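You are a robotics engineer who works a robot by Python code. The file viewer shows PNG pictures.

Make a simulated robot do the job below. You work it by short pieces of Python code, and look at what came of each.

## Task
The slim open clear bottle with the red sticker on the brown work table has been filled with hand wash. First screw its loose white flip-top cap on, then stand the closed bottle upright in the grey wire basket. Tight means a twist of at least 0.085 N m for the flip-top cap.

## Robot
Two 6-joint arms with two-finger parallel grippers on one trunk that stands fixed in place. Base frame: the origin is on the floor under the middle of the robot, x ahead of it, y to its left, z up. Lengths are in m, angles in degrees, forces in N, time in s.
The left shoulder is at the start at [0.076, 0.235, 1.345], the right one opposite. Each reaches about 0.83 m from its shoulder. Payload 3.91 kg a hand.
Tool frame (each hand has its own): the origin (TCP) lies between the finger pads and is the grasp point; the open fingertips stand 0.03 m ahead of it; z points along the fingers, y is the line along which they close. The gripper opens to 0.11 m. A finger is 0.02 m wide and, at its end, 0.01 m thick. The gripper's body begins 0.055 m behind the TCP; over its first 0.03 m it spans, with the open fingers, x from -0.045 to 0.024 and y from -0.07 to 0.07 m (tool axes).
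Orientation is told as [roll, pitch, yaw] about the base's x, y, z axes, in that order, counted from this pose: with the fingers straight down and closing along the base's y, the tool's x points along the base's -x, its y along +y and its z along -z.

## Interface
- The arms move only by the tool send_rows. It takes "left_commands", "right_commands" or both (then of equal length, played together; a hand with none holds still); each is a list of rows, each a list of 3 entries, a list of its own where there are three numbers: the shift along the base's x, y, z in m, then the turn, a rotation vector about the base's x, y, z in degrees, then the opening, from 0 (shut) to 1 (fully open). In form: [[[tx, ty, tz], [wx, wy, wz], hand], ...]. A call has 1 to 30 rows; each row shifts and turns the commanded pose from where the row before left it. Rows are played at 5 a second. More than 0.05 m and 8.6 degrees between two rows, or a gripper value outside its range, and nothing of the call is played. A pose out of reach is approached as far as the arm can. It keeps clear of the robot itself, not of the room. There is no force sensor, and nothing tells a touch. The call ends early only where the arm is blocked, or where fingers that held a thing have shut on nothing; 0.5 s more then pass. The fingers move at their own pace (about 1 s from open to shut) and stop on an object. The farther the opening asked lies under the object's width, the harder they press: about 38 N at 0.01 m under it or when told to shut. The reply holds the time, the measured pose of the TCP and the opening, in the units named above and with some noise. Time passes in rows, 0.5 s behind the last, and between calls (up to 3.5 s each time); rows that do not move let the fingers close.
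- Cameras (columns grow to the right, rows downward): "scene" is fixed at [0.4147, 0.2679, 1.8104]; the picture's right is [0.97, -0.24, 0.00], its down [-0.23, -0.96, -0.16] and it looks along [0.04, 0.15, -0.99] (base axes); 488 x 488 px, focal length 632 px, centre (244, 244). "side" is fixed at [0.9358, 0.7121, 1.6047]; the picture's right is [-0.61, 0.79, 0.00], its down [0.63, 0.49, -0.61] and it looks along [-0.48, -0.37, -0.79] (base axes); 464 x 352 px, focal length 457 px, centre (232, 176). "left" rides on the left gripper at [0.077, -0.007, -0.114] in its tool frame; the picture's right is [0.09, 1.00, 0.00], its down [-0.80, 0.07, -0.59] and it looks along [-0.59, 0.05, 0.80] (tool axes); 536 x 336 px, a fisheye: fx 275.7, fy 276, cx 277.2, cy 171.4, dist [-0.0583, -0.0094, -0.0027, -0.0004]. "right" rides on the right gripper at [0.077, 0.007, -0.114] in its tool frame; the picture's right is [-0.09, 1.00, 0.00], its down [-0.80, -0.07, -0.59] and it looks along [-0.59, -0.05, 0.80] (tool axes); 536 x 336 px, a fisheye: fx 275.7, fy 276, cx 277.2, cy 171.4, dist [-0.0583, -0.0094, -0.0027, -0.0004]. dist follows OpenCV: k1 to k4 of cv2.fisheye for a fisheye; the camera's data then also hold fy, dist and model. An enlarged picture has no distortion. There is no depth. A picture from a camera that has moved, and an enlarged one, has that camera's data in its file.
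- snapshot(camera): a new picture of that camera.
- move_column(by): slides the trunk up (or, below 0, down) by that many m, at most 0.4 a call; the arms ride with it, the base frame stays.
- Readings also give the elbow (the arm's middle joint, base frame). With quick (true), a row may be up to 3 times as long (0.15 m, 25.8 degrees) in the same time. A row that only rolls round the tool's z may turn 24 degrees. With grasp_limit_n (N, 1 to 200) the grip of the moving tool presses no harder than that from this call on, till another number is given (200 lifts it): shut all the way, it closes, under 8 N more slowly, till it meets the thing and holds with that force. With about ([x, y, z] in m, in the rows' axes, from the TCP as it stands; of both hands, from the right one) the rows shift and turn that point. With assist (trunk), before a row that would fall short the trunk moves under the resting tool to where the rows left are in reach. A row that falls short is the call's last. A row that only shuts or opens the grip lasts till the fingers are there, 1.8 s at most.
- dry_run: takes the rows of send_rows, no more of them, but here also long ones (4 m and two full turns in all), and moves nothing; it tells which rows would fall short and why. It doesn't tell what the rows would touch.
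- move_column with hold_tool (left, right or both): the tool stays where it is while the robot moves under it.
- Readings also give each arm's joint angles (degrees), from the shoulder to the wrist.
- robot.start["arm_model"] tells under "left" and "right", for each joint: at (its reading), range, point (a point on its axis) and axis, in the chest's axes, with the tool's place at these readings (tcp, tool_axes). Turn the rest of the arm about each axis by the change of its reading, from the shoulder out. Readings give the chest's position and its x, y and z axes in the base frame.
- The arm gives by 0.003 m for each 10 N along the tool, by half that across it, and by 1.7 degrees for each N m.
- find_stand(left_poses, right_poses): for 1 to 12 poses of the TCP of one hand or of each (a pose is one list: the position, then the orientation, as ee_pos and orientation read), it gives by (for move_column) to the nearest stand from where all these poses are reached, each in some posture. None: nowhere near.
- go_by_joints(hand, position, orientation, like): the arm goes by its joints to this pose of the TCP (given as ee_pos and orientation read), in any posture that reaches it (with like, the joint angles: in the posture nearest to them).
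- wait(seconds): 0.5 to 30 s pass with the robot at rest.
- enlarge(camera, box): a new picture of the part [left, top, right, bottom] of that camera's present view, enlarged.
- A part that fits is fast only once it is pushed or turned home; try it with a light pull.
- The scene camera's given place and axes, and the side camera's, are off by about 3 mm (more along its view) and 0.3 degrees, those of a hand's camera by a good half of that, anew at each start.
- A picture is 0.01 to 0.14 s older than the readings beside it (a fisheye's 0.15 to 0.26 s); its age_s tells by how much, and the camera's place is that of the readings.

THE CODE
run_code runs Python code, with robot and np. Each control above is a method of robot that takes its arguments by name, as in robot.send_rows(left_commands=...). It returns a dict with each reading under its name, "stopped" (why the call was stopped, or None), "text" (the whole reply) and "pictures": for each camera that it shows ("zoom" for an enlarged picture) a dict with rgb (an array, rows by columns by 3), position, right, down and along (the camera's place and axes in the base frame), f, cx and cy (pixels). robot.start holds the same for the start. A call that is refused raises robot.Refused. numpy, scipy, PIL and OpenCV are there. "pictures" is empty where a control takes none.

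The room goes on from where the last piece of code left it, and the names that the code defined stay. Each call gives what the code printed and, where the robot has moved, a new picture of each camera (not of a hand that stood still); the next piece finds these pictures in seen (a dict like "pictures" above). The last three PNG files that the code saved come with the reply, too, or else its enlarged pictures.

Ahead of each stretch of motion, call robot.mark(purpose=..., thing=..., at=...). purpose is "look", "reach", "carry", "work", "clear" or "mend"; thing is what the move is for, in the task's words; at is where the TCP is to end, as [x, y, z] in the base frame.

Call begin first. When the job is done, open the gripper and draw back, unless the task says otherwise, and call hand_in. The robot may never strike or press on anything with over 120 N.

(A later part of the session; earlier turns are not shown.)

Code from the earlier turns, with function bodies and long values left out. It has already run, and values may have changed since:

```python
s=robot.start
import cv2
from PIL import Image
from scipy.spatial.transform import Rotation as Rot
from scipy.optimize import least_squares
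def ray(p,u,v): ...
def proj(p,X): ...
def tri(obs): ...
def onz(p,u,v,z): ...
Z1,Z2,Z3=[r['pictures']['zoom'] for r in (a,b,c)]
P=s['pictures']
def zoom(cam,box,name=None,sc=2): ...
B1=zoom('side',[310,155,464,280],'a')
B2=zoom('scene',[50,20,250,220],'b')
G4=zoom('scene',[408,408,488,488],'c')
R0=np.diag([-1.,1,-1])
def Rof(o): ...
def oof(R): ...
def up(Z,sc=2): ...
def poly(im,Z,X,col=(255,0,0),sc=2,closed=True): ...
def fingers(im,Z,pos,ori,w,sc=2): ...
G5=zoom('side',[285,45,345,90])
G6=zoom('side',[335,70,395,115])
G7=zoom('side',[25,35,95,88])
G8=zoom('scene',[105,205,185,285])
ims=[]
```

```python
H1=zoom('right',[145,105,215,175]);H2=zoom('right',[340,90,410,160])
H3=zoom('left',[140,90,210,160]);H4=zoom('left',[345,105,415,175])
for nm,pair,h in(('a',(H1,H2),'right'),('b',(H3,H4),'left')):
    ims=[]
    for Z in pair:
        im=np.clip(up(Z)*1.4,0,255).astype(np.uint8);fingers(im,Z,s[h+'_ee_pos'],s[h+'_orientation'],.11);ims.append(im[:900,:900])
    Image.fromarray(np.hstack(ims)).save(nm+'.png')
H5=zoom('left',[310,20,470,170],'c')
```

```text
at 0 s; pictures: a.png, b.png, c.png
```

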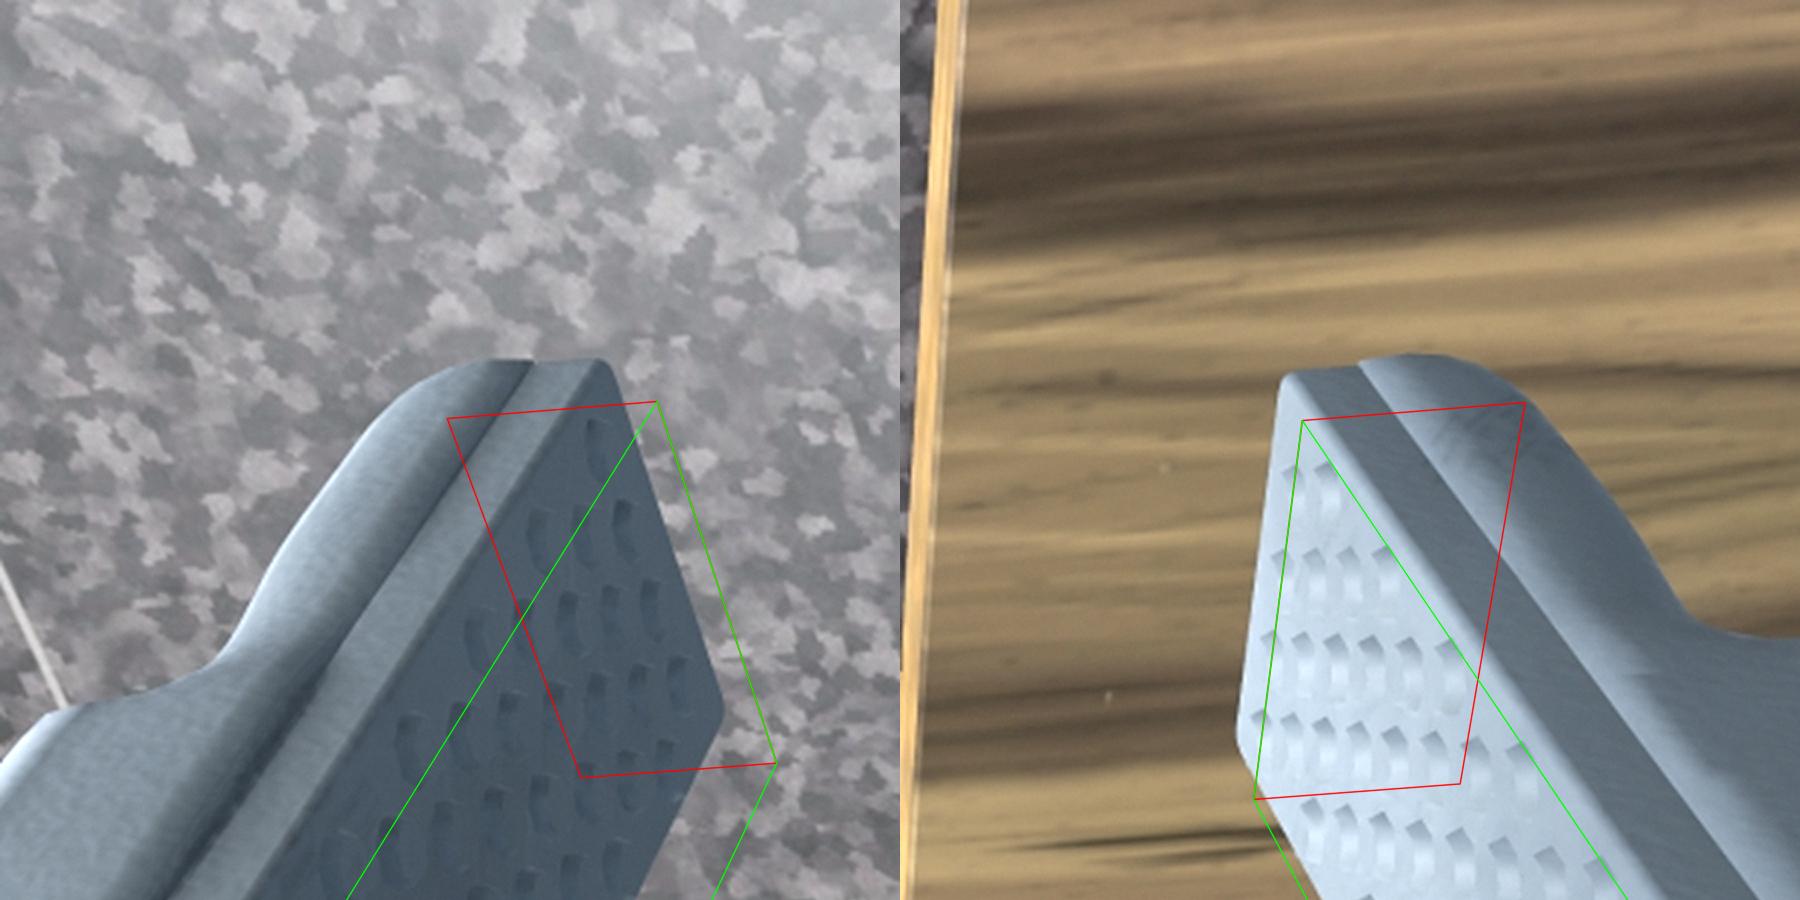

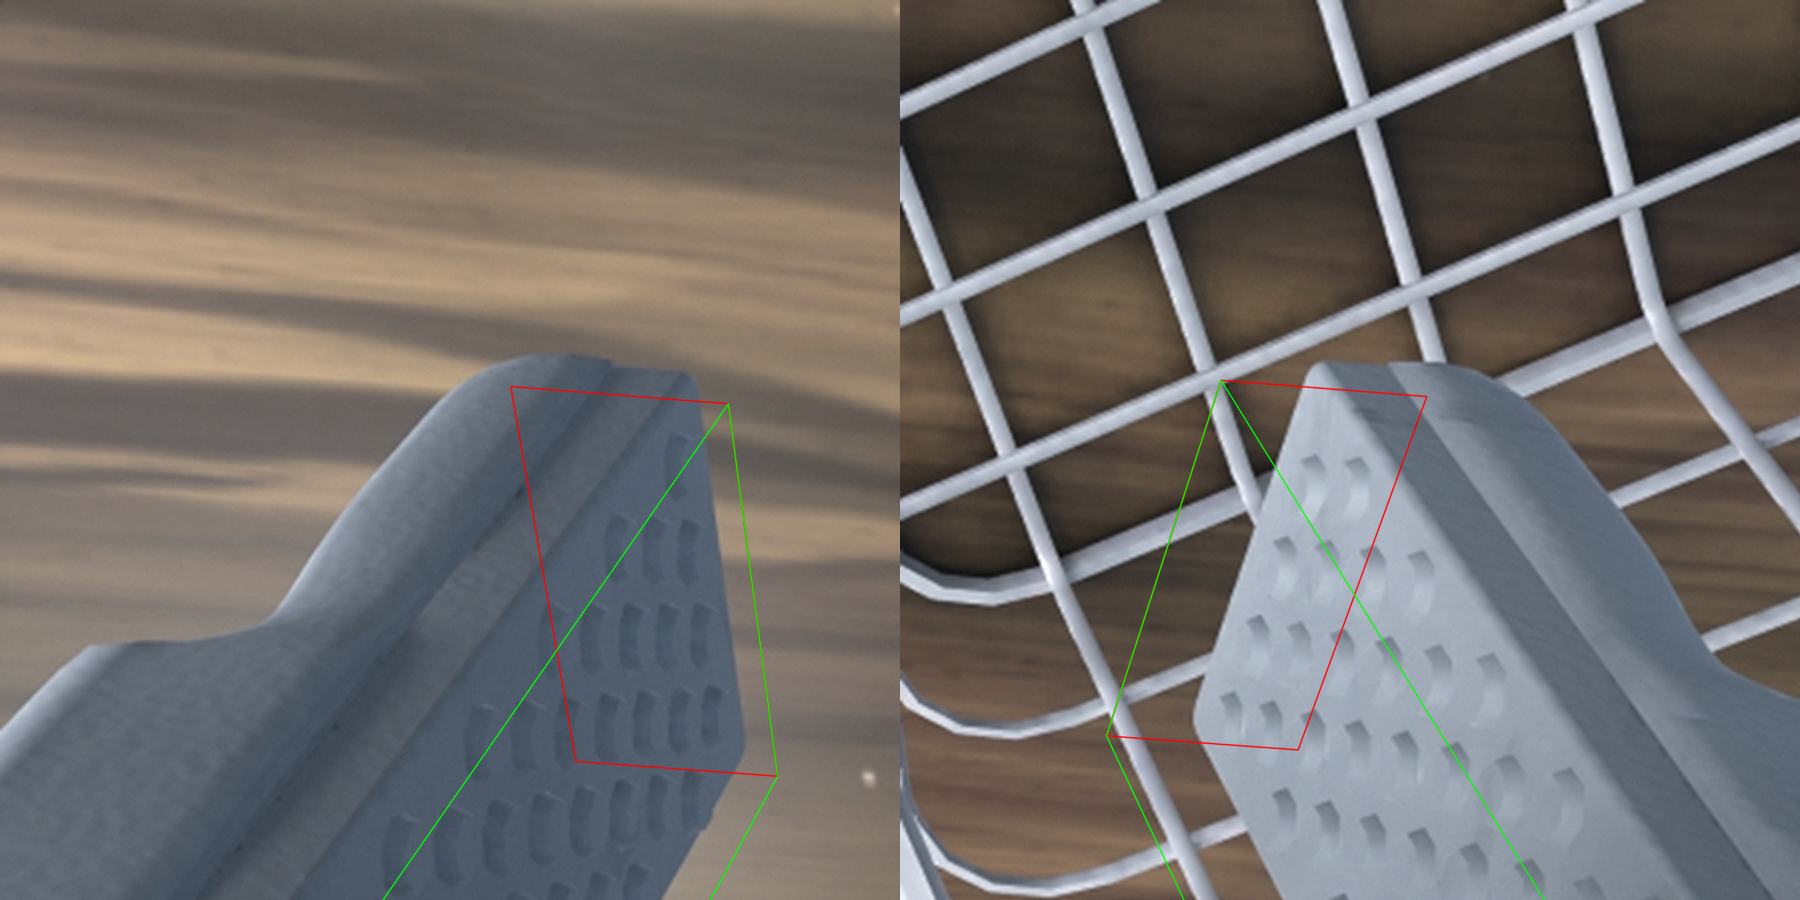

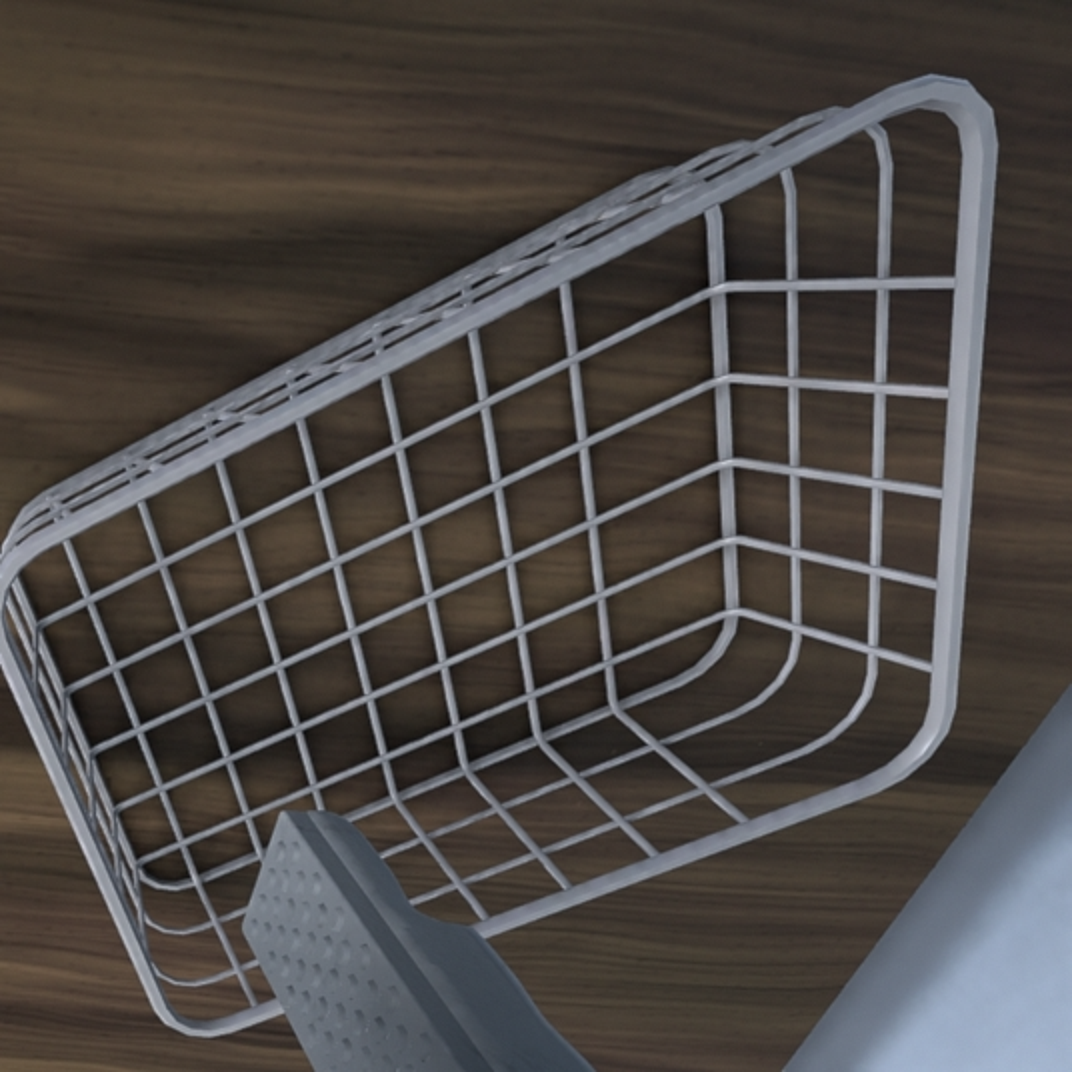

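```python
cams=['scene','side','left','right']
def corr(Z,d):
    C=np.stack([Z['right'],Z['down'],Z['along']],1)
    U,_,Vt=np.linalg.svd(C);C=U@Vt
    C2=C@Rot.from_rotvec(d[3:]).as_matrix()
    Q=dict(Z);Q['position']=Z['position']+C@d[:3];Q['right'],Q['down'],Q['along']=C2.T
    return Q
OBS=[] # (cam,Z,u,v,kind,data,sigma in native px)
F0={'scene':632.1,'side':456.6,'left':275.7,'right':275.7}
def add(cam,Z,u,v,kind,data,sig=0.3,sc=2): OBS.append((cam,Z,(u+.5)/sc,(v+.5)/sc,kind,data,sig))
def fin(r,h,sx,sy): return (np.array(r[h+'_ee_pos']),Rof(r[h+'_orientation']),r[h+'_width'],sx,sy)
s0=dict(s);s0['left_width']=s0['right_width']=.11
add('side',G5,257,545,'f',fin(s0,'left',-1,-1));add('side',G5,343,462,'f',fin(s0,'left',1,-1))
add('side',G6,1229-928,557,'f',fin(s0,'left',-1,1))
add('side',G7,166,248,'f',fin(s0,'right',-1,-1));add('side',G7,277,181,'f',fin(s0,'right',1,-1))
add('scene',G4,203,503,'f',fin(s0,'right',1,1))
add('right',H1,607,357,'f',fin(s0,'right',1,-1),.5);add('right',H1,727,712,'f',fin(s0,'right',-1,-1),.5)
add('right',H2,1281-900,371,'f',fin(s0,'right',1,1),.5);add('right',H2,1234-900,744,'f',fin(s0,'right',-1,1),.5)
add('left',H3,696,371,'f',fin(s0,'left',1,-1),.5);add('left',H3,748,748,'f',fin(s0,'left',-1,-1),.5)
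add('left',H4,1314-900,359,'f',fin(s0,'left',1,1),.5);add('left',H4,1190-900,720,'f',fin(s0,'left',-1,1),.5)
gs={('side',0):[(193,300),(264,306),(335,312),(408,319),(482,325),(555,331),(630,338)],('side',1):[(194,360),(267,367),(341,373),(415,380),(489,386),(564,393),(640,400)],('side',2):[(196,423),(271,430),(346,437),(421,443),(497,450),(574,457),(650,464)],('side',3):[(199,487),(275,494),(351,501),(428,508),(505,516),(582,523),(660,530)],
('scene',4):[(516,302),(570,352),(625,403),(680,455),(735,507),(790,559),(846,611)][::-1],('scene',3):[(461,354),(515,406),(570,457),(625,509),(680,561),(735,613),(790,666)][::-1],('scene',2):[(405,407),(460,459),(515,511),(570,563),(625,616),(680,668),(735,721)][::-1],
('left',0):[(89,600),(162,565),(238,526),(317,486),(399,446),(484,403),(572,359)],('left',2):[(138,728),(208,697),(279,666),(353,632),(430,597),(509,561),(592,524)],('left',4):[(182,843),(247,816),(314,788),(383,759),(456,728),(530,696),(609,663)]}
for (cam,j),L in gs.items():
    for i,(u,v) in enumerate(L): add(cam,{'side':B1,'scene':B2,'left':H5}[cam],u,v,'g',(i-3,j-2),.5)
for nm,L in {'mouth':[(531,697),(361,106),(543,652)],'cap':[(531,242),(522,539),(620,709)],'c1':[(318,907),None,(217,464)],'c2':[(380,437),(535,466),None]}.items():
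    for cam,Z,o in zip(('scene','side','right'),(Z1,Z2,Z3),L):
        if o: add(cam,Z,*o,'p',nm)
def solve(verbose=True):
    global D,PT,GR,FG
    names=sorted({o[5] for o in OBS if o[4]=='p'})
    x0=np.concatenate([np.zeros(24),[.0098,0,.03],[.36,.65,.755,2.1,.026,.026]]+[tri([(o[1],o[2],o[3]) for o in OBS if o[4]=='p' and o[5]==n])[0] for n in names])
    def f(x):
        r=[]
        for k,cn in enumerate(cams):
            m=1 if k<2 else .6
            r+=list(x[6*k:6*k+6]/(m*np.array([.003,.003,.005,.005,.005,.005])))
        r+=list((x[24:27]-[.01,0,.03])/[.0005,.0005,.001])
        g=x[27:33]
        for cam,Z,u,v,kind,data,sig in OBS:
            k=cams.index(cam);Q=corr(Z,x[6*k:6*k+6])
            if kind=='f':
                p,R,w,sx,sy=data;X=p+R@[sx*x[24],sy*(w/2+x[25]),x[26]]
            elif kind=='g':
                e=np.array([np.cos(g[3]),np.sin(g[3]),0]);n=np.array([np.sin(g[3]),-np.cos(g[3]),0])
                X=g[:3]+e*g[4]*data[0]+n*g[5]*data[1]
            else:
                i=names.index(data);X=x[33+3*i:36+3*i]
            r+=list((proj(Q,X)[0]-[u,v])/Z['f']*F0[cam]/sig)
        return np.array(r)
    res=least_squares(f,x0,loss='soft_l1',f_scale=2,x_scale=.003)
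    x=res.x;D={c:x[6*k:6*k+6] for k,c in enumerate(cams)};FG=x[24:27];GR=x[27:33];PT={n:x[33+3*i:36+3*i] for i,n in enumerate(names)}
    sd=np.sqrt(np.diag(np.linalg.inv(res.jac.T@res.jac)))
    if verbose:
        for c in cams: print(c,(D[c][:3]*1000).round(1),np.degrees(D[c][3:]).round(2))
        print('finger',FG.round(4),'grid',GR.round(4))
        for i,n in enumerate(names): print(n,PT[n].round(4),sd[33+3*i:36+3*i].round(4))
        rr=res.fun[27:].reshape(-1,2)
        print([(o[0],o[5] if o[4]=='p' else o[4],q.round(1).tolist()) for o,q in zip(OBS,rr) if np.abs(q).max()>1.3])
solve()
```

```text
scene [ 1.3  1.5 -6.1] [-0.17 -0.07  0.16]
side [-0.2  1.8  1.2] [-0.24 -0.33  0.08]
left [-1.1  0.6  6.1] [ 0.13 -0.1  -0.02]
right [ 1.5  1.9 -0. ] [-0.18  0.03  0.12]
finger [0.0098 0.0007 0.0301] grid [0.3687 0.6467 0.7532 2.1293 0.028  0.028 ]
c1 [0.6231 0.2889 0.7489] [0.0007 0.0007 0.0021]
c2 [0.6487 0.35   0.749 ] [0.0006 0.0006 0.0018]
cap [0.6708 0.3689 0.7729] [0.0006 0.0006 0.0015]
mouth [0.6391 0.3064 0.8345] [0.0005 0.0005 0.0013]
[('scene', 'mouth', [-1.4, 0.1])]
at 0 s; pictures: none, as the robot has not moved
```

```python
def C(cam,Z): return corr(Z,D[cam])
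def circ(c,r,n=48): t=np.linspace(0,2*np.pi,n,endpoint=False);return np.array(c)+r*np.stack([np.cos(t),np.sin(t),0*t],1)
bx,by=PT['mouth'][:2];cx_,cy_=PT['cap'][:2]
for nm,cam,Z in zip('abc',('scene','side','right'),(Z1,Z2,Z3)):
    Q=C(cam,Z);im=up(Z)
    for z,r in((.8345,.0097),(.8215,.0102),(.809,.0172),(.751,.0172)): poly(im,Q,circ([bx,by,z],r))
    for z,r in((.7729,.0113),(.749,.0113)): poly(im,Q,circ([cx_,cy_,z],r))
    Image.fromarray(im).save(nm+'.png')
Q=C('scene',Z1)
print(onz(Q,520/2,346/2,.772)-PT['cap'],onz(Q,591/2,328/2,.772)-PT['cap'],onz(Q,474/2,166/2,.767)-PT['cap'],onz(Q,526/2,153/2,.767)-PT['cap'])
Ps,Pd,Pr=C('scene',P['scene']),C('side',P['side']),C('right',P['right'])
print('green',tri([(Ps,463,200),(Pd,139,305),(Pr,466,164)]))
print('pump base',onz(Pd,105,320,.749))
print('rim',tri([(C('scene',B2),549/2,143/2),(C('side',B1),765/2,570/2),(C('left',H5),752/2,827/2)]))
```

```text
[-0.00519814 -0.01318114 -0.00088064] [ 0.00490186 -0.01308114 -0.00088064] [-0.00339814  0.01291886 -0.00588064] [ 0.00410186  0.01291886 -0.00588064]
green (array([0.8027, 0.3992, 0.8415]), [0.0, 0.0, 0.0])
pump base [0.8469 0.3312 0.749 ]
rim (array([0.3977, 0.764 , 0.8349]), [0.0008, 0.0006, 0.0003])
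at 0 s; pictures: a.png, b.png, c.png
```

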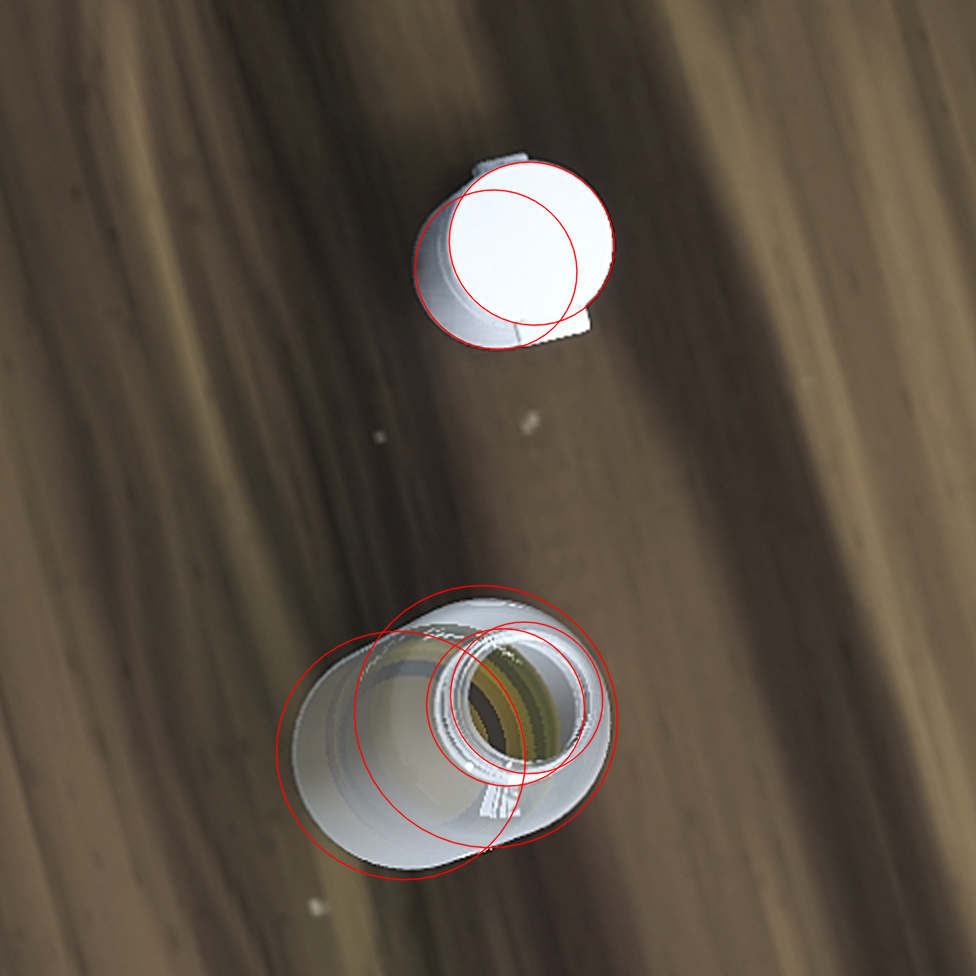

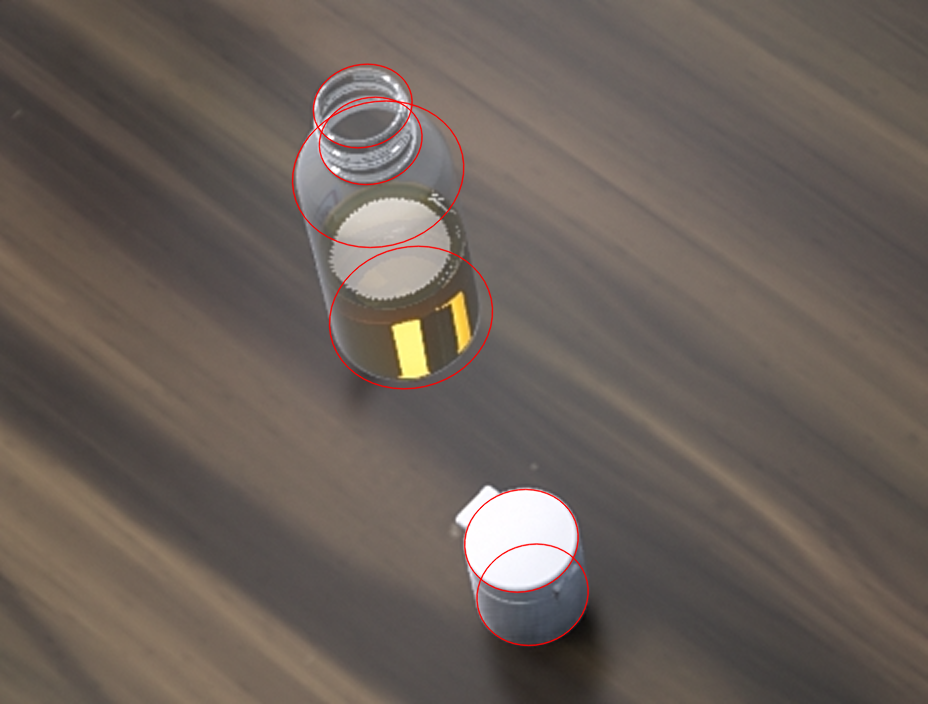

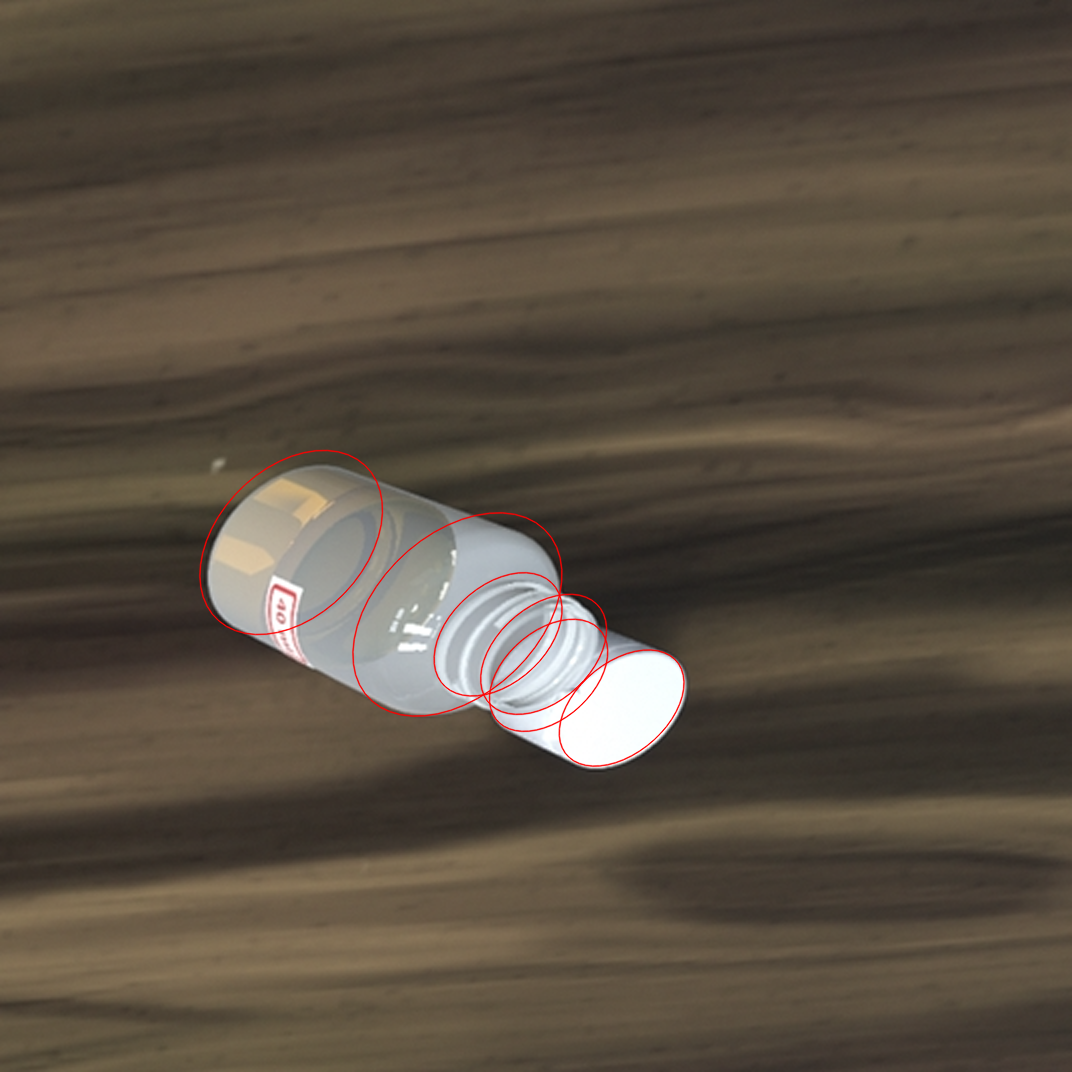

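```python
AM=s['arm_model'];CH=np.array(s['chest position']);CA=np.array(s['chest axes']).T
def fk(h,q,dz=0,pts=False):
    m=AM[h];R=np.eye(3);t=np.zeros(3);Pn=[]
    for i in range(7):
        p=np.array(m['point'][i]);Pn.append(R@p+t)
        if i==2: continue
        ax=np.array(m['axis'][i]);Ri=Rot.from_rotvec(ax/np.linalg.norm(ax)*np.radians(q[i]-m['at'][i])).as_matrix()
        t=t+R@(p-Ri@p);R=R@Ri
    o=CH+[0,0,dz]
    p=CA@(R@np.array(m['tcp'])+t)+o;Rt=CA@R@np.array(m['tool_axes']).T
    if pts: return p,Rt,np.array(Pn)@CA.T+o
    return p,Rt
for h in('left','right'): p,R=fk(h,AM[h]['at']);print(p,oof(R),s[h+'_ee_pos'])
OFF={h:np.array(s[h+'_ee_pos'])-fk(h,AM[h]['at'])[0] for h in('left','right')}
idx=[0,1,3,4,5,6]
def ik(h,p,R,dz,q0):
    rg=np.array(AM[h]['range'])[idx]
    def f(x):
        q=np.zeros(7);q[idx]=x;pp,RR=fk(h,q,dz)
        return np.r_[(pp+OFF[h]-p)*1000,np.degrees(Rot.from_matrix(RR@R.T).as_rotvec())*2]
    r=least_squares(f,np.clip(np.array(q0,float)[idx],rg[:,0]+.01,rg[:,1]-.01),bounds=(rg[:,0],rg[:,1]),max_nfev=60)
    q=np.zeros(7);q[idx]=r.x;return q,np.linalg.norm(r.fun)
def side_R(az,pitch):
    a,b=np.radians([az,pitch]);z=np.array([np.cos(a)*np.cos(b),np.sin(a)*np.cos(b),-np.sin(b)]);x=np.array([np.cos(a)*np.sin(b),np.sin(a)*np.sin(b),np.cos(b)])
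    return np.stack([x,np.cross(z,x),z],1)
BOT=np.array([.6398,.3060]);CAP=np.array([.6708,.3689])
for dz in(-.25,-.3,-.36):
    print('dz',dz)
    for nm,p,y in(('cap',[*CAP,.783],90),('neck',[*BOT,.875],150),('basket',[.3687,.6467,.86],-120),('basket hi',[.3687,.6467,.98],-120)):
        q,e=ik('left',np.array(p),Rof([0,0,y]),dz,[50,10,0,50,10,-100,y]);print('  L',nm,q.round(),round(e,1),fk('left',q,dz,True)[2][3].round(2))
    for az in(20,35,50,65,80):
        R=side_R(az,12);p=np.array([*BOT,.79])-R[:,2]*.015;S=[]
        for j5,j6,j7 in((0,-30,170),(0,-30,-170),(90,-30,90),(-90,-30,-90),(90,30,-90),(-90,30,90),(90,-30,-90),(-90,-30,90),(150,30,0),(-150,30,0)):
            q,e=ik('right',p,R,dz,[57,-19,0,50,j5,j6,j7])
            if not any(np.abs(q-a).max()<3 for a,_ in S): S.append((q,e))
        S.sort(key=lambda a:a[1])
        for q,e in S[:2]: print('  R',az,q.round(),round(e,1),fk('right',q,dz,True)[2][3].round(2))
```

```text
[0.3244165  0.4591132  1.06169928] [ 0.09166267 -0.12605323 -0.0115437 ] [0.3283, 0.4627, 1.0585]
[0.5945075  0.038486   1.08793224] [ 0.10884554 -0.13751502 -0.02304641] [0.5982, 0.0416, 1.0861]
dz -0.25
  L cap [  53.   24.    0.   48.   21. -103.   86.] 0.0 [0.38 0.34 0.93]
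  L neck [  49.   24.    0.   76.   29. -115.  159.] 22.5 [0.37 0.34 0.91]
  L basket [ -10.   91.    0.   85.   92.  -81. -128.] 0.0 [0.08 0.58 1.1 ]
  L basket hi [  -9.  107.    0.   80.  109.  -87. -132.] 7.7 [0.1  0.57 1.2 ]
  R 20 [  66.  -23.    0.    2.  -63.   30. -120.] 96.4 [ 0.36 -0.05  0.96]
  R 20 [ 66. -23.   0.   2. 117. -30.  60.] 96.5 [ 0.36 -0.05  0.96]
  R 35 [  67.  -23.    0.    2.  -68.   32. -118.] 69.8 [ 0.36 -0.05  0.96]
  R 35 [ 67. -23.   0.   2. 112. -33.  62.] 69.8 [ 0.36 -0.05  0.96]
  R 50 [  67.  -23.    0.    2.  -73.   34. -115.] 43.5 [ 0.36 -0.05  0.97]
  R 50 [ 67. -23.   0.   2. 107. -35.  65.] 43.5 [ 0.36 -0.05  0.97]
  R 65 [ 68. -23.   0.   3. 100. -37.  68.] 19.4 [ 0.36 -0.05  0.97]
  R 65 [  68.  -23.    0.    3.  -80.   37. -112.] 19.4 [ 0.36 -0.05  0.97]
  R 80 [ 67. -23.   0.   6.  91. -39.  74.] 16.8 [ 0.36 -0.05  0.97]
  R 80 [  67.  -23.    0.    6.  -89.   39. -106.] 16.9 [ 0.36 -0.05  0.97]
dz -0.3
  L cap [  55.   26.    0.   52.   22. -109.   87.] 0.0 [0.39 0.35 0.9 ]
  L neck [  51.   28.    0.   80.   38. -115.  163.] 35.2 [0.37 0.36 0.88]
  L basket [ -22.  107.    0.   84.  110.  -71. -131.] 0.7 [0.1  0.57 1.14]
  L basket hi [   0.  107.    0.   78.  107.  -97. -132.] 7.7 [0.1  0.57 1.15]
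  R 20 [  71.  -23.    0.    2.  -67.   31. -112.] 99.9 [ 0.37 -0.04  0.94]
  R 20 [ 71. -23.   0.   2. 113. -31.  68.] 100.0 [ 0.37 -0.04  0.94]
  R 35 [  71.  -23.    0.    2.  -70.   33. -112.] 73.2 [ 0.37 -0.04  0.94]
  R 35 [ 71. -23.   0.   2. 110. -33.  68.] 73.3 [ 0.37 -0.04  0.94]
  R 50 [  72.  -23.    0.    2.  -74.   36. -110.] 46.5 [ 0.37 -0.04  0.94]
  R 50 [ 72. -23.   0.   2. 106. -36.  70.] 46.6 [ 0.37 -0.04  0.94]
  R 65 [  73.  -23.    0.    2.  -79.   38. -108.] 19.9 [ 0.37 -0.04  0.94]
  R 65 [ 73. -23.   0.   2. 101. -38.  72.] 20.0 [ 0.37 -0.04  0.94]
  R 80 [ 71. -22.   0.   7.  90. -43.  79.] 3.7 [ 0.37 -0.05  0.94]
  R 80 [  71.  -22.    0.    7.  -90.   43. -101.] 3.8 [ 0.37 -0.05  0.94]
dz -0.36
  L cap [  59.   28.    0.   55.   24. -115.   88.] 4.3 [0.4  0.35 0.86]
  L neck [  54.   33.    0.   83.   47. -115.  168.] 47.2 [0.38 0.38 0.85]
  L basket [ -11.  107.    0.   81.  109.  -85. -132.] 7.2 [0.1  0.57 1.09]
  L basket hi [  11.  107.    0.   75.  104. -106. -132.] 1.9 [0.1  0.57 1.09]
  R 20 [ 82. -23.   0.   2.  87. -29. 103.] 105.0 [ 0.38 -0.03  0.93]
  R 20 [  68.  -23.    0.   27. -121.   36.  -53.] 105.5 [ 0.36 -0.05  0.86]
  R 35 [  64.  -23.    0.   30. -115.   39.  -65.] 79.2 [ 0.36 -0.05  0.84]
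  R 35 [ 64. -23.   0.  30.  65. -39. 115.] 79.2 [ 0.36 -0.05  0.84]
  R 50 [  63.  -23.    0.   32. -113.   42.  -70.] 52.3 [ 0.35 -0.05  0.84]
  R 50 [ 63. -23.   0.  32.  67. -42. 111.] 52.4 [ 0.35 -0.05  0.84]
  R 65 [  63.  -23.    0.   32. -112.   45.  -73.] 25.3 [ 0.35 -0.05  0.84]
  R 65 [ 63. -23.   0.  32.  68. -45. 107.] 25.3 [ 0.35 -0.05  0.84]
  R 80 [  65.  -23.    0.   29. -110.   48.  -77.] 0.0 [ 0.36 -0.05  0.85]
  R 80 [ 65. -23.   0.  30.  70. -48. 103.] 0.0 [ 0.36 -0.05  0.85]
at 0 s; pictures: none, as the robot has not moved
```

```python
def marg(h,q):
    rg=np.array(AM[h]['range'])[idx];return np.minimum(q[idx]-rg[:,0],rg[:,1]-q[idx])
for B in([.6398,.306],[.60,.25],[.56,.22],[.52,.22],[.48,.22],[.48,.26],[.42,.24]):
    print('B',B)
    for dz in(-.1,-.14,-.18,-.22):
        q,e=ik('left',np.array([*B,.88]),Rof([0,0,120]),dz,[50,10,0,50,10,-100,120]);o=f'  dz {dz} L {q.round()} {e:.0f}'
        best=[]
        for az in(60,70,80,90,100):
            R=side_R(az,12);p=np.array([*B,.79])-R[:,2]*.015
            q,e=ik('right',p,R,dz,[60,-15,0,30,80,-45,90]);best.append((e-marg('right',q).min(),az,q,e))
        _,az,q,e=min(best,key=lambda a:a[0]);print(o,'R',az,q.round(),round(e))
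```

```text
B [0.6398, 0.306]
  dz -0.1 L [  44.   17.    0.   60.   17. -104.  122.] 0 R 60 [ 54. -23.   0.   5.  99. -28.  59.] 70
  dz -0.14 L [  46.   18.    0.   64.   18. -110.  123.] 0 R 70 [ 58. -23.   0.   5.  95. -32.  63.] 53
  dz -0.18 L [  48.   20.    0.   67.   20. -115.  125.] 0 R 70 [ 61. -23.   0.   5.  95. -34.  66.] 37
  dz -0.22 L [  48.   22.    0.   73.   25. -115.  127.] 15 R 70 [ 65. -23.   0.   5.  96. -36.  68.] 23
B [0.6, 0.25]
  dz -0.1 L [  38.   10.    0.   74.   12. -111.  127.] 0 R 60 [ 49. -23.   0.   6. 113. -31.  42.] 14
  dz -0.14 L [  39.   12.    0.   80.   15. -115.  128.] 6 R 70 [ 52. -22.   0.   7. 102. -38.  54.] 3
  dz -0.18 L [  39.   15.    0.   86.   21. -115.  131.] 21 R 80 [ 57. -20.   0.   7.  93. -48.  63.] 1
  dz -0.22 L [  40.   18.    0.   91.   29. -115.  136.] 33 R 80 [ 46. -21.   0.  35.  71. -52.  87.] 0
B [0.56, 0.22]
  dz -0.1 L [  31.    6.    0.   87.    8. -115.  128.] 4 R 70 [ 35. -21.   0.  27.  85. -42.  63.] 0
  dz -0.14 L [  31.    8.    0.   94.   12. -115.  130.] 20 R 80 [ 37. -20.   0.  33.  75. -53.  75.] 0
  dz -0.18 L [  32.   12.    0.  100.   22. -115.  135.] 34 R 90 [ 43. -18.   0.  33.  73. -63.  79.] 0
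  dz -0.22 L [  33.   17.    0.  103.   34. -115.  142.] 45 R 100 [ 52. -17.   0.  26.  76. -72.  79.] 0
B [0.52, 0.22]
  dz -0.1 L [  23.    4.    0.   99.    7. -115.  127.] 14 R 90 [ 47. -18.   0.   7.  88. -58.  55.] 2
  dz -0.14 L [  23.    7.    0.  106.   14. -115.  131.] 29 R 100 [ 53. -18.   0.   7.  82. -67.  60.] 2
  dz -0.18 L [  25.   14.    0.  110.   29. -115.  139.] 41 R 100 [ 42. -19.   0.  35.  70. -73.  79.] 0
  dz -0.22 L [  28.   21.    0.  112.   43. -115.  147.] 50 R 100 [ 39. -20.   0.  47.  65. -77.  89.] 0
B [0.48, 0.22]
  dz -0.1 L [  16.    2.    0.  109.    4. -115.  126.] 21 R 100 [ 47. -19.   0.   7.  81. -66.  55.] 1
  dz -0.14 L [  16.    8.    0.  115.   16. -115.  132.] 36 R 100 [ 34. -21.   0.  38.  66. -73.  75.] 0
  dz -0.18 L [  19.   18.    0.  118.   37. -115.  144.] 46 R 100 [ 30. -23.   0.  51.  61. -78.  85.] 0
  dz -0.22 L [  23.   25.    0.  120.   51. -115.  153.] 53 R 100 [ 31. -23.   0.  57.  62. -82.  90.] 6
B [0.48, 0.26]
  dz -0.1 L [  16.   12.    0.  108.   17. -115.  130.] 18 R 90 [ 48. -23.   0.   2.  91. -56.  49.] 3
  dz -0.14 L [  17.   18.    0.  113.   30. -115.  137.] 30 R 100 [ 42. -23.   0.  23.  72. -66.  69.] 0
  dz -0.18 L [  20.   25.    0.  116.   43. -115.  145.] 39 R 100 [ 41. -23.   0.  31.  70. -72.  76.] 10
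  dz -0.22 L [  23.   31.    0.  119.   54. -115.  153.] 44 R 100 [ 42. -23.   0.  37.  70. -78.  82.] 18
B [0.42, 0.24]
  dz -0.1 L [   6.    7.    0.  121.   11. -115.  127.] 26 R 100 [ 30. -23.   0.  31.  68. -72.  65.] 8
  dz -0.14 L [   8.   18.    0.  125.   34. -115.  141.] 38 R 100 [ 30. -23.   0.  37.  68. -78.  70.] 21
  dz -0.18 L [  12.   27.    0.  128.   50. -115.  153.] 44 R 100 [ 31. -23.   0.  42.  69. -84.  76.] 32
  dz -0.22 L [  17.   34.    0.  130.   62. -115.  162.] 48 R 100 [ 33. -23.   0.  46.  70. -89.  82.] 43
at 0 s; pictures: none, as the robot has not moved
```

```python
print(onz(Ps,430,369,.749),onz(Ps,250,414,.749))
for B in([.6398,.306],[.66,.27],[.64,.26],[.64,.235],[.66,.235],[.62,.22],[.64,.21]):
    print('B',B)
    for dz in(-.14,-.17,-.20,-.23):
        q,e=ik('left',np.array([*B,.878]),Rof([0,0,120]),dz,[50,10,0,50,10,-100,120]);o=f'  dz {dz} L {q.round()} {e:.0f}'
        for pit in(12,22):
            best=[]
            for az in(60,70,80,90):
                R=side_R(az,pit);p=np.array([*B,.792])-R[:,2]*.016
                q,e=ik('right',p,R,dz,[45,-15,0,45,70,-45,90]);best.append((e-marg('right',q).min(),az,q,e))
            _,az,q,e=min(best,key=lambda a:a[0]);o+=f' | R {az} {q.round()} {e:.0f}'
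        print(o)
```

```text
[0.7027 0.1506 0.749 ] [0.3958 0.1518 0.749 ]
B [0.6398, 0.306]
  dz -0.14 L [  46.   18.    0.   64.   18. -109.  123.] 0 | R 70 [ 58. -23.   0.   5.  95. -32.  63.] 51 | R 70 [ 60. -23.   0.   5.  84. -31.  74.] 48
  dz -0.17 L [  47.   19.    0.   66.   19. -114.  124.] 0 | R 70 [ 60. -23.   0.   5.  95. -33.  65.] 39 | R 70 [ 63. -23.   0.   5.  84. -33.  77.] 37
  dz -0.2 L [  48.   21.    0.   70.   22. -115.  126.] 7 | R 70 [ 63. -23.   0.   5.  96. -35.  67.] 28 | R 70 [ 66. -23.   0.   5.  83. -34.  80.] 26
  dz -0.23 L [  49.   23.    0.   74.   27. -115.  128.] 17 | R 70 [ 66. -23.   0.   5.  96. -36.  69.] 18 | R 70 [ 69. -23.   0.   4.  82. -36.  84.] 18
B [0.66, 0.27]
  dz -0.14 L [  50.   14.    0.   58.   15. -107.  125.] 0 | R 60 [ 56. -23.   0.   6. 106. -24.  56.] 32 | R 60 [ 59. -23.   0.   6.  88. -23.  74.] 27
  dz -0.17 L [  51.   15.    0.   60.   16. -111.  125.] 0 | R 60 [ 59. -23.   0.   6. 107. -26.  57.] 19 | R 60 [ 62. -23.   0.   5.  87. -24.  77.] 14
  dz -0.2 L [  53.   16.    0.   62.   17. -115.  126.] 0 | R 60 [ 61. -23.   0.   5. 108. -27.  57.] 6 | R 60 [ 66. -23.   0.   3.  89. -25.  78.] 5
  dz -0.23 L [  54.   17.    0.   66.   20. -115.  127.] 11 | R 70 [ 64. -21.   0.   7.  97. -35.  69.] 6 | R 70 [ 67. -21.   0.   7.  78. -34.  87.] 1
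B [0.64, 0.26]
  dz -0.14 L [  46.   13.    0.   65.   14. -111.  126.] 0 | R 60 [ 55. -23.   0.   6. 110. -27.  51.] 16 | R 60 [ 58. -23.   0.   5.  92. -25.  69.] 11
  dz -0.17 L [  48.   14.    0.   68.   15. -115.  127.] 0 | R 60 [ 57. -23.   0.   5. 112. -29.  50.] 3 | R 70 [ 61. -22.   0.   7.  82. -32.  78.] 6
  dz -0.2 L [  48.   15.    0.   72.   19. -115.  129.] 11 | R 70 [ 60. -21.   0.   7.  99. -37.  64.] 2 | R 70 [ 55. -22.   0.  23.  64. -38.  96.] 0
  dz -0.23 L [  49.   18.    0.   76.   23. -115.  131.] 22 | R 70 [ 51. -22.   0.  29.  75. -40.  87.] 0 | R 80 [ 67. -19.   0.   7.  78. -46.  84.] 1
B [0.64, 0.235]
  dz -0.14 L [  47.   10.    0.   65.   12. -111.  128.] 0 | R 60 [ 53. -21.   0.   7. 112. -30.  48.] 6 | R 60 [ 49. -22.   0.  20.  73. -26.  85.] 0
  dz -0.17 L [  48.   11.    0.   68.   13. -115.  128.] 1 | R 60 [ 45. -22.   0.  27.  86. -30.  73.] 0 | R 70 [ 53. -20.   0.  20.  70. -38.  88.] 0
  dz -0.2 L [  49.   12.    0.   72.   17. -115.  130.] 13 | R 70 [ 49. -20.   0.  26.  81. -41.  80.] 0 | R 80 [ 64. -18.   0.   7.  79. -47.  79.] 2
  dz -0.23 L [  49.   14.    0.   77.   21. -115.  132.] 23 | R 80 [ 60. -17.   0.  14.  87. -51.  75.] 0 | R 80 [ 56. -18.   0.  27.  64. -52.  96.] 0
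B [0.66, 0.235]
  dz -0.14 L [  50.   10.    0.   58.   12. -107.  127.] 0 | R 60 [ 54. -21.   0.   7. 110. -26.  51.] 16 | R 60 [ 57. -22.   0.   7.  89. -23.  72.] 8
  dz -0.17 L [  52.   11.    0.   61.   13. -112.  128.] 0 | R 60 [ 57. -21.   0.   7. 109. -30.  54.] 3 | R 60 [ 52. -22.   0.  21.  67. -28.  94.] 0
  dz -0.2 L [  54.   12.    0.   63.   15. -115.  128.] 2 | R 60 [ 48. -22.   0.  28.  81. -30.  81.] 0 | R 70 [ 58. -19.   0.  18.  71. -39.  91.] 0
  dz -0.23 L [  54.   13.    0.   66.   18. -115.  130.] 13 | R 70 [ 54. -19.   0.  25.  80. -41.  84.] 0 | R 70 [ 53. -20.   0.  32.  57. -44. 105.] 0
B [0.62, 0.22]
  dz -0.14 L [  44.    8.    0.   72.   11. -114.  129.] 0 | R 70 [ 53. -18.   0.   7. 101. -41.  55.] 2 | R 70 [ 46. -20.   0.  27.  66. -40.  88.] 0
  dz -0.17 L [  44.    9.    0.   77.   13. -115.  130.] 11 | R 70 [ 43. -19.   0.  31.  79. -43.  78.] 0 | R 80 [ 53. -18.   0.  21.  70. -50.  85.] 0
  dz -0.2 L [  44.   11.    0.   81.   17. -115.  132.] 22 | R 80 [ 50. -17.   0.  26.  80. -53.  79.] 0 | R 80 [ 48. -18.   0.  35.  60. -54.  96.] 0
  dz -0.23 L [  45.   13.    0.   85.   23. -115.  135.] 32 | R 80 [ 47. -18.   0.  38.  72. -55.  90.] 0 | R 90 [ 59. -16.   0.  24.  68. -62.  89.] 0
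B [0.64, 0.21]
  dz -0.14 L [  47.    7.    0.   65.   10. -111.  129.] 0 | R 60 [ 46. -19.   0.  19.  98. -33.  60.] 0 | R 70 [ 57. -18.   0.   7.  86. -38.  72.] 0
  dz -0.17 L [  49.    8.    0.   68.   11. -115.  130.] 1 | R 70 [ 50. -17.   0.  19.  89. -43.  70.] 0 | R 70 [ 47. -19.   0.  32.  62. -43.  95.] 0
  dz -0.2 L [  49.    9.    0.   72.   14. -115.  131.] 13 | R 70 [ 44. -18.   0.  35.  75. -45.  86.] 0 | R 80 [ 55. -16.   0.  25.  68. -53.  90.] 0
  dz -0.23 L [  50.   11.    0.   77.   18. -115.  133.] 24 | R 80 [ 52. -15.   0.  28.  79. -55.  84.] 0 | R 80 [ 52. -17.   0.  36.  61. -57. 100.] 0
at 0 s; pictures: none, as the robot has not moved
```

```python
for dz in(-.27,-.29,-.31,-.33):
    o=''
    for az in(72,76,80,85):
        R=side_R(az,16);p=np.array([*BOT,.785])-R[:,2]*.017
        q,e=ik('right',p,R,dz,[55,-20,0,40,65,-45,100]);o+=f' | {az} {q.round(1)[[0,1,3]]} {e:.0f}'
    print(dz,o)
    print('    L',[ (z,ik('left',np.array([*CAP,z]),Rof([0,0,90]),dz,[50,10,0,50,10,-100,90])[0][5].round(1)) for z in(.783,.81,.83)])
for az in(76,80,85):
    R=side_R(az,16);p=np.array([*BOT,.785])-R[:,2]*.017
    print(az,robot.find_stand(left_poses=[[*CAP,.783,0,0,90]],right_poses=[[*p,*oof(R)]])['text'])
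for az in(65,70,76):
    R=side_R(az,16);p=np.array([.64,.215,.785])-R[:,2]*.017
    print(az,robot.find_stand(left_poses=[[.64,.215,.885,0,0,155],[.64,.215,.855,0,0,0]],right_poses=[[*p,*oof(R)]])['text'])
```

```text
-0.27  | 72 [ 71.1 -23.    2.8] 7 | 76 [ 70.  -23.    5.3] 5 | 80 [ 69.4 -22.9   7. ] 9 | 85 [ 69.8 -22.4   7. ] 17
    L [(0.783, np.float64(-105.5)), (0.81, np.float64(-109.0)), (0.83, np.float64(-111.5))]
-0.29  | 72 [ 73.5 -23.    2. ] 7 | 76 [ 73.8 -22.9   2. ] 1 | 80 [ 71.4 -22.5   7. ] 5 | 85 [ 71.8 -22.    7. ] 12
    L [(0.783, np.float64(-108.1)), (0.81, np.float64(-111.5)), (0.83, np.float64(-113.8))]
-0.31  | 72 [ 65.4 -23.   20.7] 10 | 76 [ 65.5 -23.   20.9] 3 | 80 [ 73.4 -22.    7. ] 0 | 85 [ 73.7 -21.6   7. ] 8
    L [(0.783, np.float64(-110.7)), (0.81, np.float64(-113.8)), (0.83, np.float64(-115.0))]
-0.33  | 72 [ 64.4 -23.   26.5] 12 | 76 [ 64.6 -23.   26.4] 5 | 80 [ 67.1 -22.4  22.5] 0 | 85 [ 75.8 -21.1   7. ] 4
    L [(0.783, np.float64(-113.0)), (0.81, np.float64(-115.0)), (0.83, np.float64(-115.0))]
76 by: None
80 by: None
85 by: None
65 by: None
70 by: None
76 by: None
at 0 s; pictures: scene, side
```

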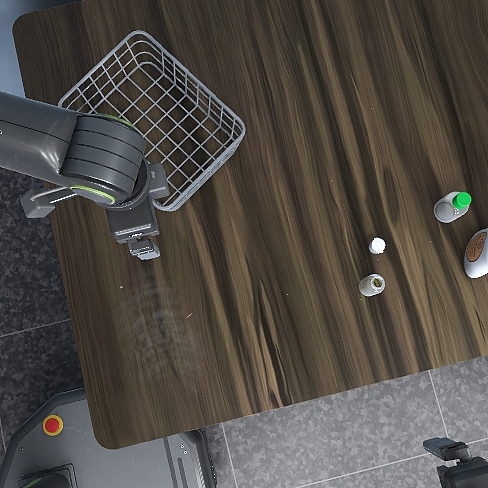

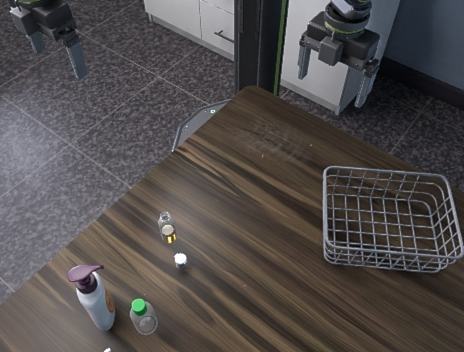

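```python
for az in(80,85,90,100):
    R=side_R(az,16);p=np.array([*BOT,.785])-R[:,2]*.017
    print('R at bottle',az,robot.find_stand(right_poses=[[*p,*oof(R)]])['text'])
for B in([.64,.215],[.60,.21],[.68,.21],[.56,.2]):
    o=f'{B} R'
    for az in(60,70,80,90):
        R=side_R(az,16);p=np.array([*B,.785])-R[:,2]*.017
        o+=f" {az} {robot.find_stand(right_poses=[[*p,*oof(R)]])['text']}"
    print(o,'L',robot.find_stand(left_poses=[[*B,.88+.4,0,0,90]])['text'],robot.find_stand(left_poses=[[*B,.88+.2,0,0,90]])['text'],robot.find_stand(left_poses=[[*B,.88,0,0,90]])['text'])
print('cap',robot.find_stand(left_poses=[[*CAP,.783,0,0,90]])['text'],robot.find_stand(left_poses=[[*CAP,.783+.36,0,0,90]])['text'])
def delta(p0,R0_,p1,R1,g): return [list(map(float,np.array(p1)-p0)),list(map(float,np.degrees(Rot.from_matrix(R1@R0_.T).as_rotvec()))),float(g)]
pl,Rl=np.array(s['left_ee_pos']),Rof(s['left_orientation']);pr,Rr=np.array(s['right_ee_pos']),Rof(s['right_orientation'])
for az,dz in((80,-.33),(85,-.36),(90,-.42)):
    R=side_R(az,16);p=np.array([*BOT,.785-dz])-R[:,2]*.017
    print(robot.dry_run(right_commands=[delta(pr,Rr,p,R,1)])['text'])
R=side_R(70,16);p=np.array([.64,.215,.785+.15])-R[:,2]*.017
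print(robot.dry_run(right_commands=[delta(pr,Rr,p,R,1)],left_commands=[delta(pl,Rl,[.64,.215,.875+.15],Rof([0,0,90]),.2)])['text'])
```

```text
R at bottle 80 by: None
R at bottle 85 by: None
R at bottle 90 by: None
R at bottle 100 by: None
[0.64, 0.215] R 60 by: -0.6 70 by: -0.5 80 by: -0.5 90 by: -0.5 L by: None by: None by: -0.1
[0.6, 0.21] R 60 by: -0.7 70 by: -0.6 80 by: -0.5 90 by: -0.5 L by: None by: None by: -0.1
[0.68, 0.21] R 60 by: -0.5 70 by: -0.5 80 by: -0.5 90 by: None L by: None by: 0.0 by: -0.2
[0.56, 0.2] R 60 by: -0.7 70 by: -0.7 80 by: -0.6 90 by: -0.5 L by: None by: None by: 0.0
cap by: None by: None
every row is in reach
every row is in reach
right hand would fall short: row 1 (row 1: the arm is stretched; short by 0.138 m and 54.0 degrees; the last pose is in reach with the trunk moved by -0.05 m; with assist the robot looks for a place from which the rows are in reach)
left hand would fall short: row 1 (row 1: joint 5 at its end (1 is at the shoulder); short by 0.303 m and 68.0 degrees; another posture of the arm reaches the last pose; with assist the robot looks for a place from which the rows are in reach)
right hand would fall short: row 1 (row 1: the arm is stretched; short by 0.021 m and 11.0 degrees; the last pose is in reach with the trunk moved by -0.05 m; with assist the robot looks for a place from which the rows are in reach)
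at 0 s; pictures: scene, side
```

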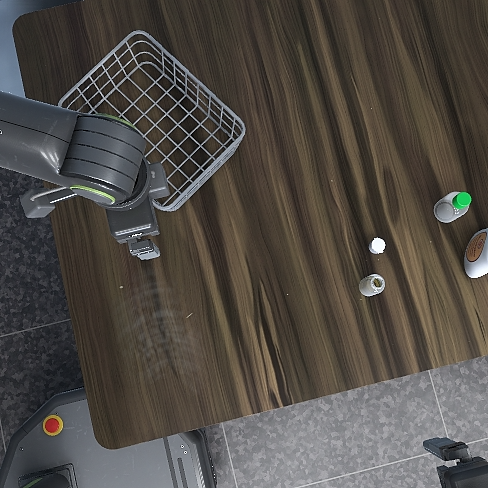

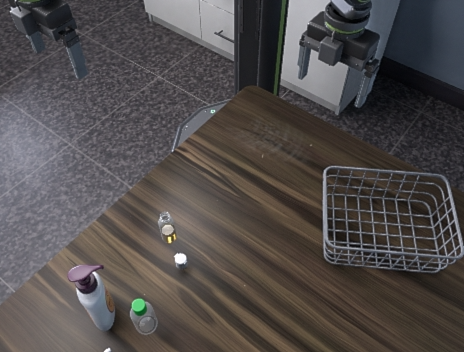

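```python
import time
def rows_from(poses,gs):
    return [delta(*poses[i],*poses[i+1],gs[i] if hasattr(gs,'__len__') else gs) for i in range(len(poses)-1)]
def okL(B,z,dz,yaw=120):
    P_=[(pl,Rl),(np.array([.6,.33,1.03]),Rof([0,0,60])),(np.array([*B,z-dz]),Rof([0,0,yaw]))]
    return robot.dry_run(left_commands=rows_from(P_,.2))['text']
def okR(B,dz,az,pit):
    R1=side_R(75,16);R=side_R(az,pit)
    P_=[(pr,Rr),(np.array([.63,.23,.785+.3]),R1),(np.array([*B,.785-dz])-R[:,2]*.017,R)]
    return robot.dry_run(right_commands=rows_from(P_,.3))['text']
def bis(f,good,bad,n=5):
    if not f(good).startswith('every'): return 'X '+f(good)[:120]
    for _ in range(n):
        m=(good+bad)/2
        if f(m).startswith('every'): good=m
        else: bad=m
    return round(good,3)
t=time.time()
for B in([.64,.2],[.60,.2],[.68,.2]):
    print(B,'L',bis(lambda d:okL(B,.875,d),-.12,-.30),'R',[(az,bis(lambda d:okR(B,d,az,17),-.24,-.05)) for az in(55,62,70)],time.time()-t)
```

```text
[0.64, 0.2] L X left hand would fall short: row 1, 2 (row 1: joint 5 at its end (1 is at the shoulder); short by 0.195 m and 38.0 degree R [(55, "X right hand would fall short: row 1, 2 (row 1: the arm would meet the robot's body; short by 0.012 m and 8.0 degrees; the"), (62, "X right hand would fall short: row 1, 2 (row 1: the arm would meet the robot's body; short by 0.012 m and 8.0 degrees; the"), (70, "X right hand would fall short: row 1, 2 (row 1: the arm would meet the robot's body; short by 0.012 m and 8.0 degrees; the")] 1.6931910514831543
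[0.6, 0.2] L X left hand would fall short: row 1, 2 (row 1: joint 5 at its end (1 is at the shoulder); short by 0.195 m and 38.0 degree R [(55, "X right hand would fall short: row 1, 2 (row 1: the arm would meet the robot's body; short by 0.012 m and 8.0 degrees; the"), (62, "X right hand would fall short: row 1, 2 (row 1: the arm would meet the robot's body; short by 0.012 m and 8.0 degrees; the"), (70, "X right hand would fall short: row 1, 2 (row 1: the arm would meet the robot's body; short by 0.012 m and 8.0 degrees; the")] 3.2646703720092773
[0.68, 0.2] L X left hand would fall short: row 1, 2 (row 1: joint 5 at its end (1 is at the shoulder); short by 0.195 m and 38.0 degree R [(55, "X right hand would fall short: row 1, 2 (row 1: the arm would meet the robot's body; short by 0.012 m and 8.0 degrees; the"), (62, "X right hand would fall short: row 1, 2 (row 1: the arm would meet the robot's body; short by 0.012 m and 8.0 degrees; ano"), (70, "X right hand would fall short: row 1 (row 1: the arm would meet the robot's body; short by 0.012 m and 8.0 degrees; anothe")] 4.670680999755859
at 0 s; pictures: scene, side
```

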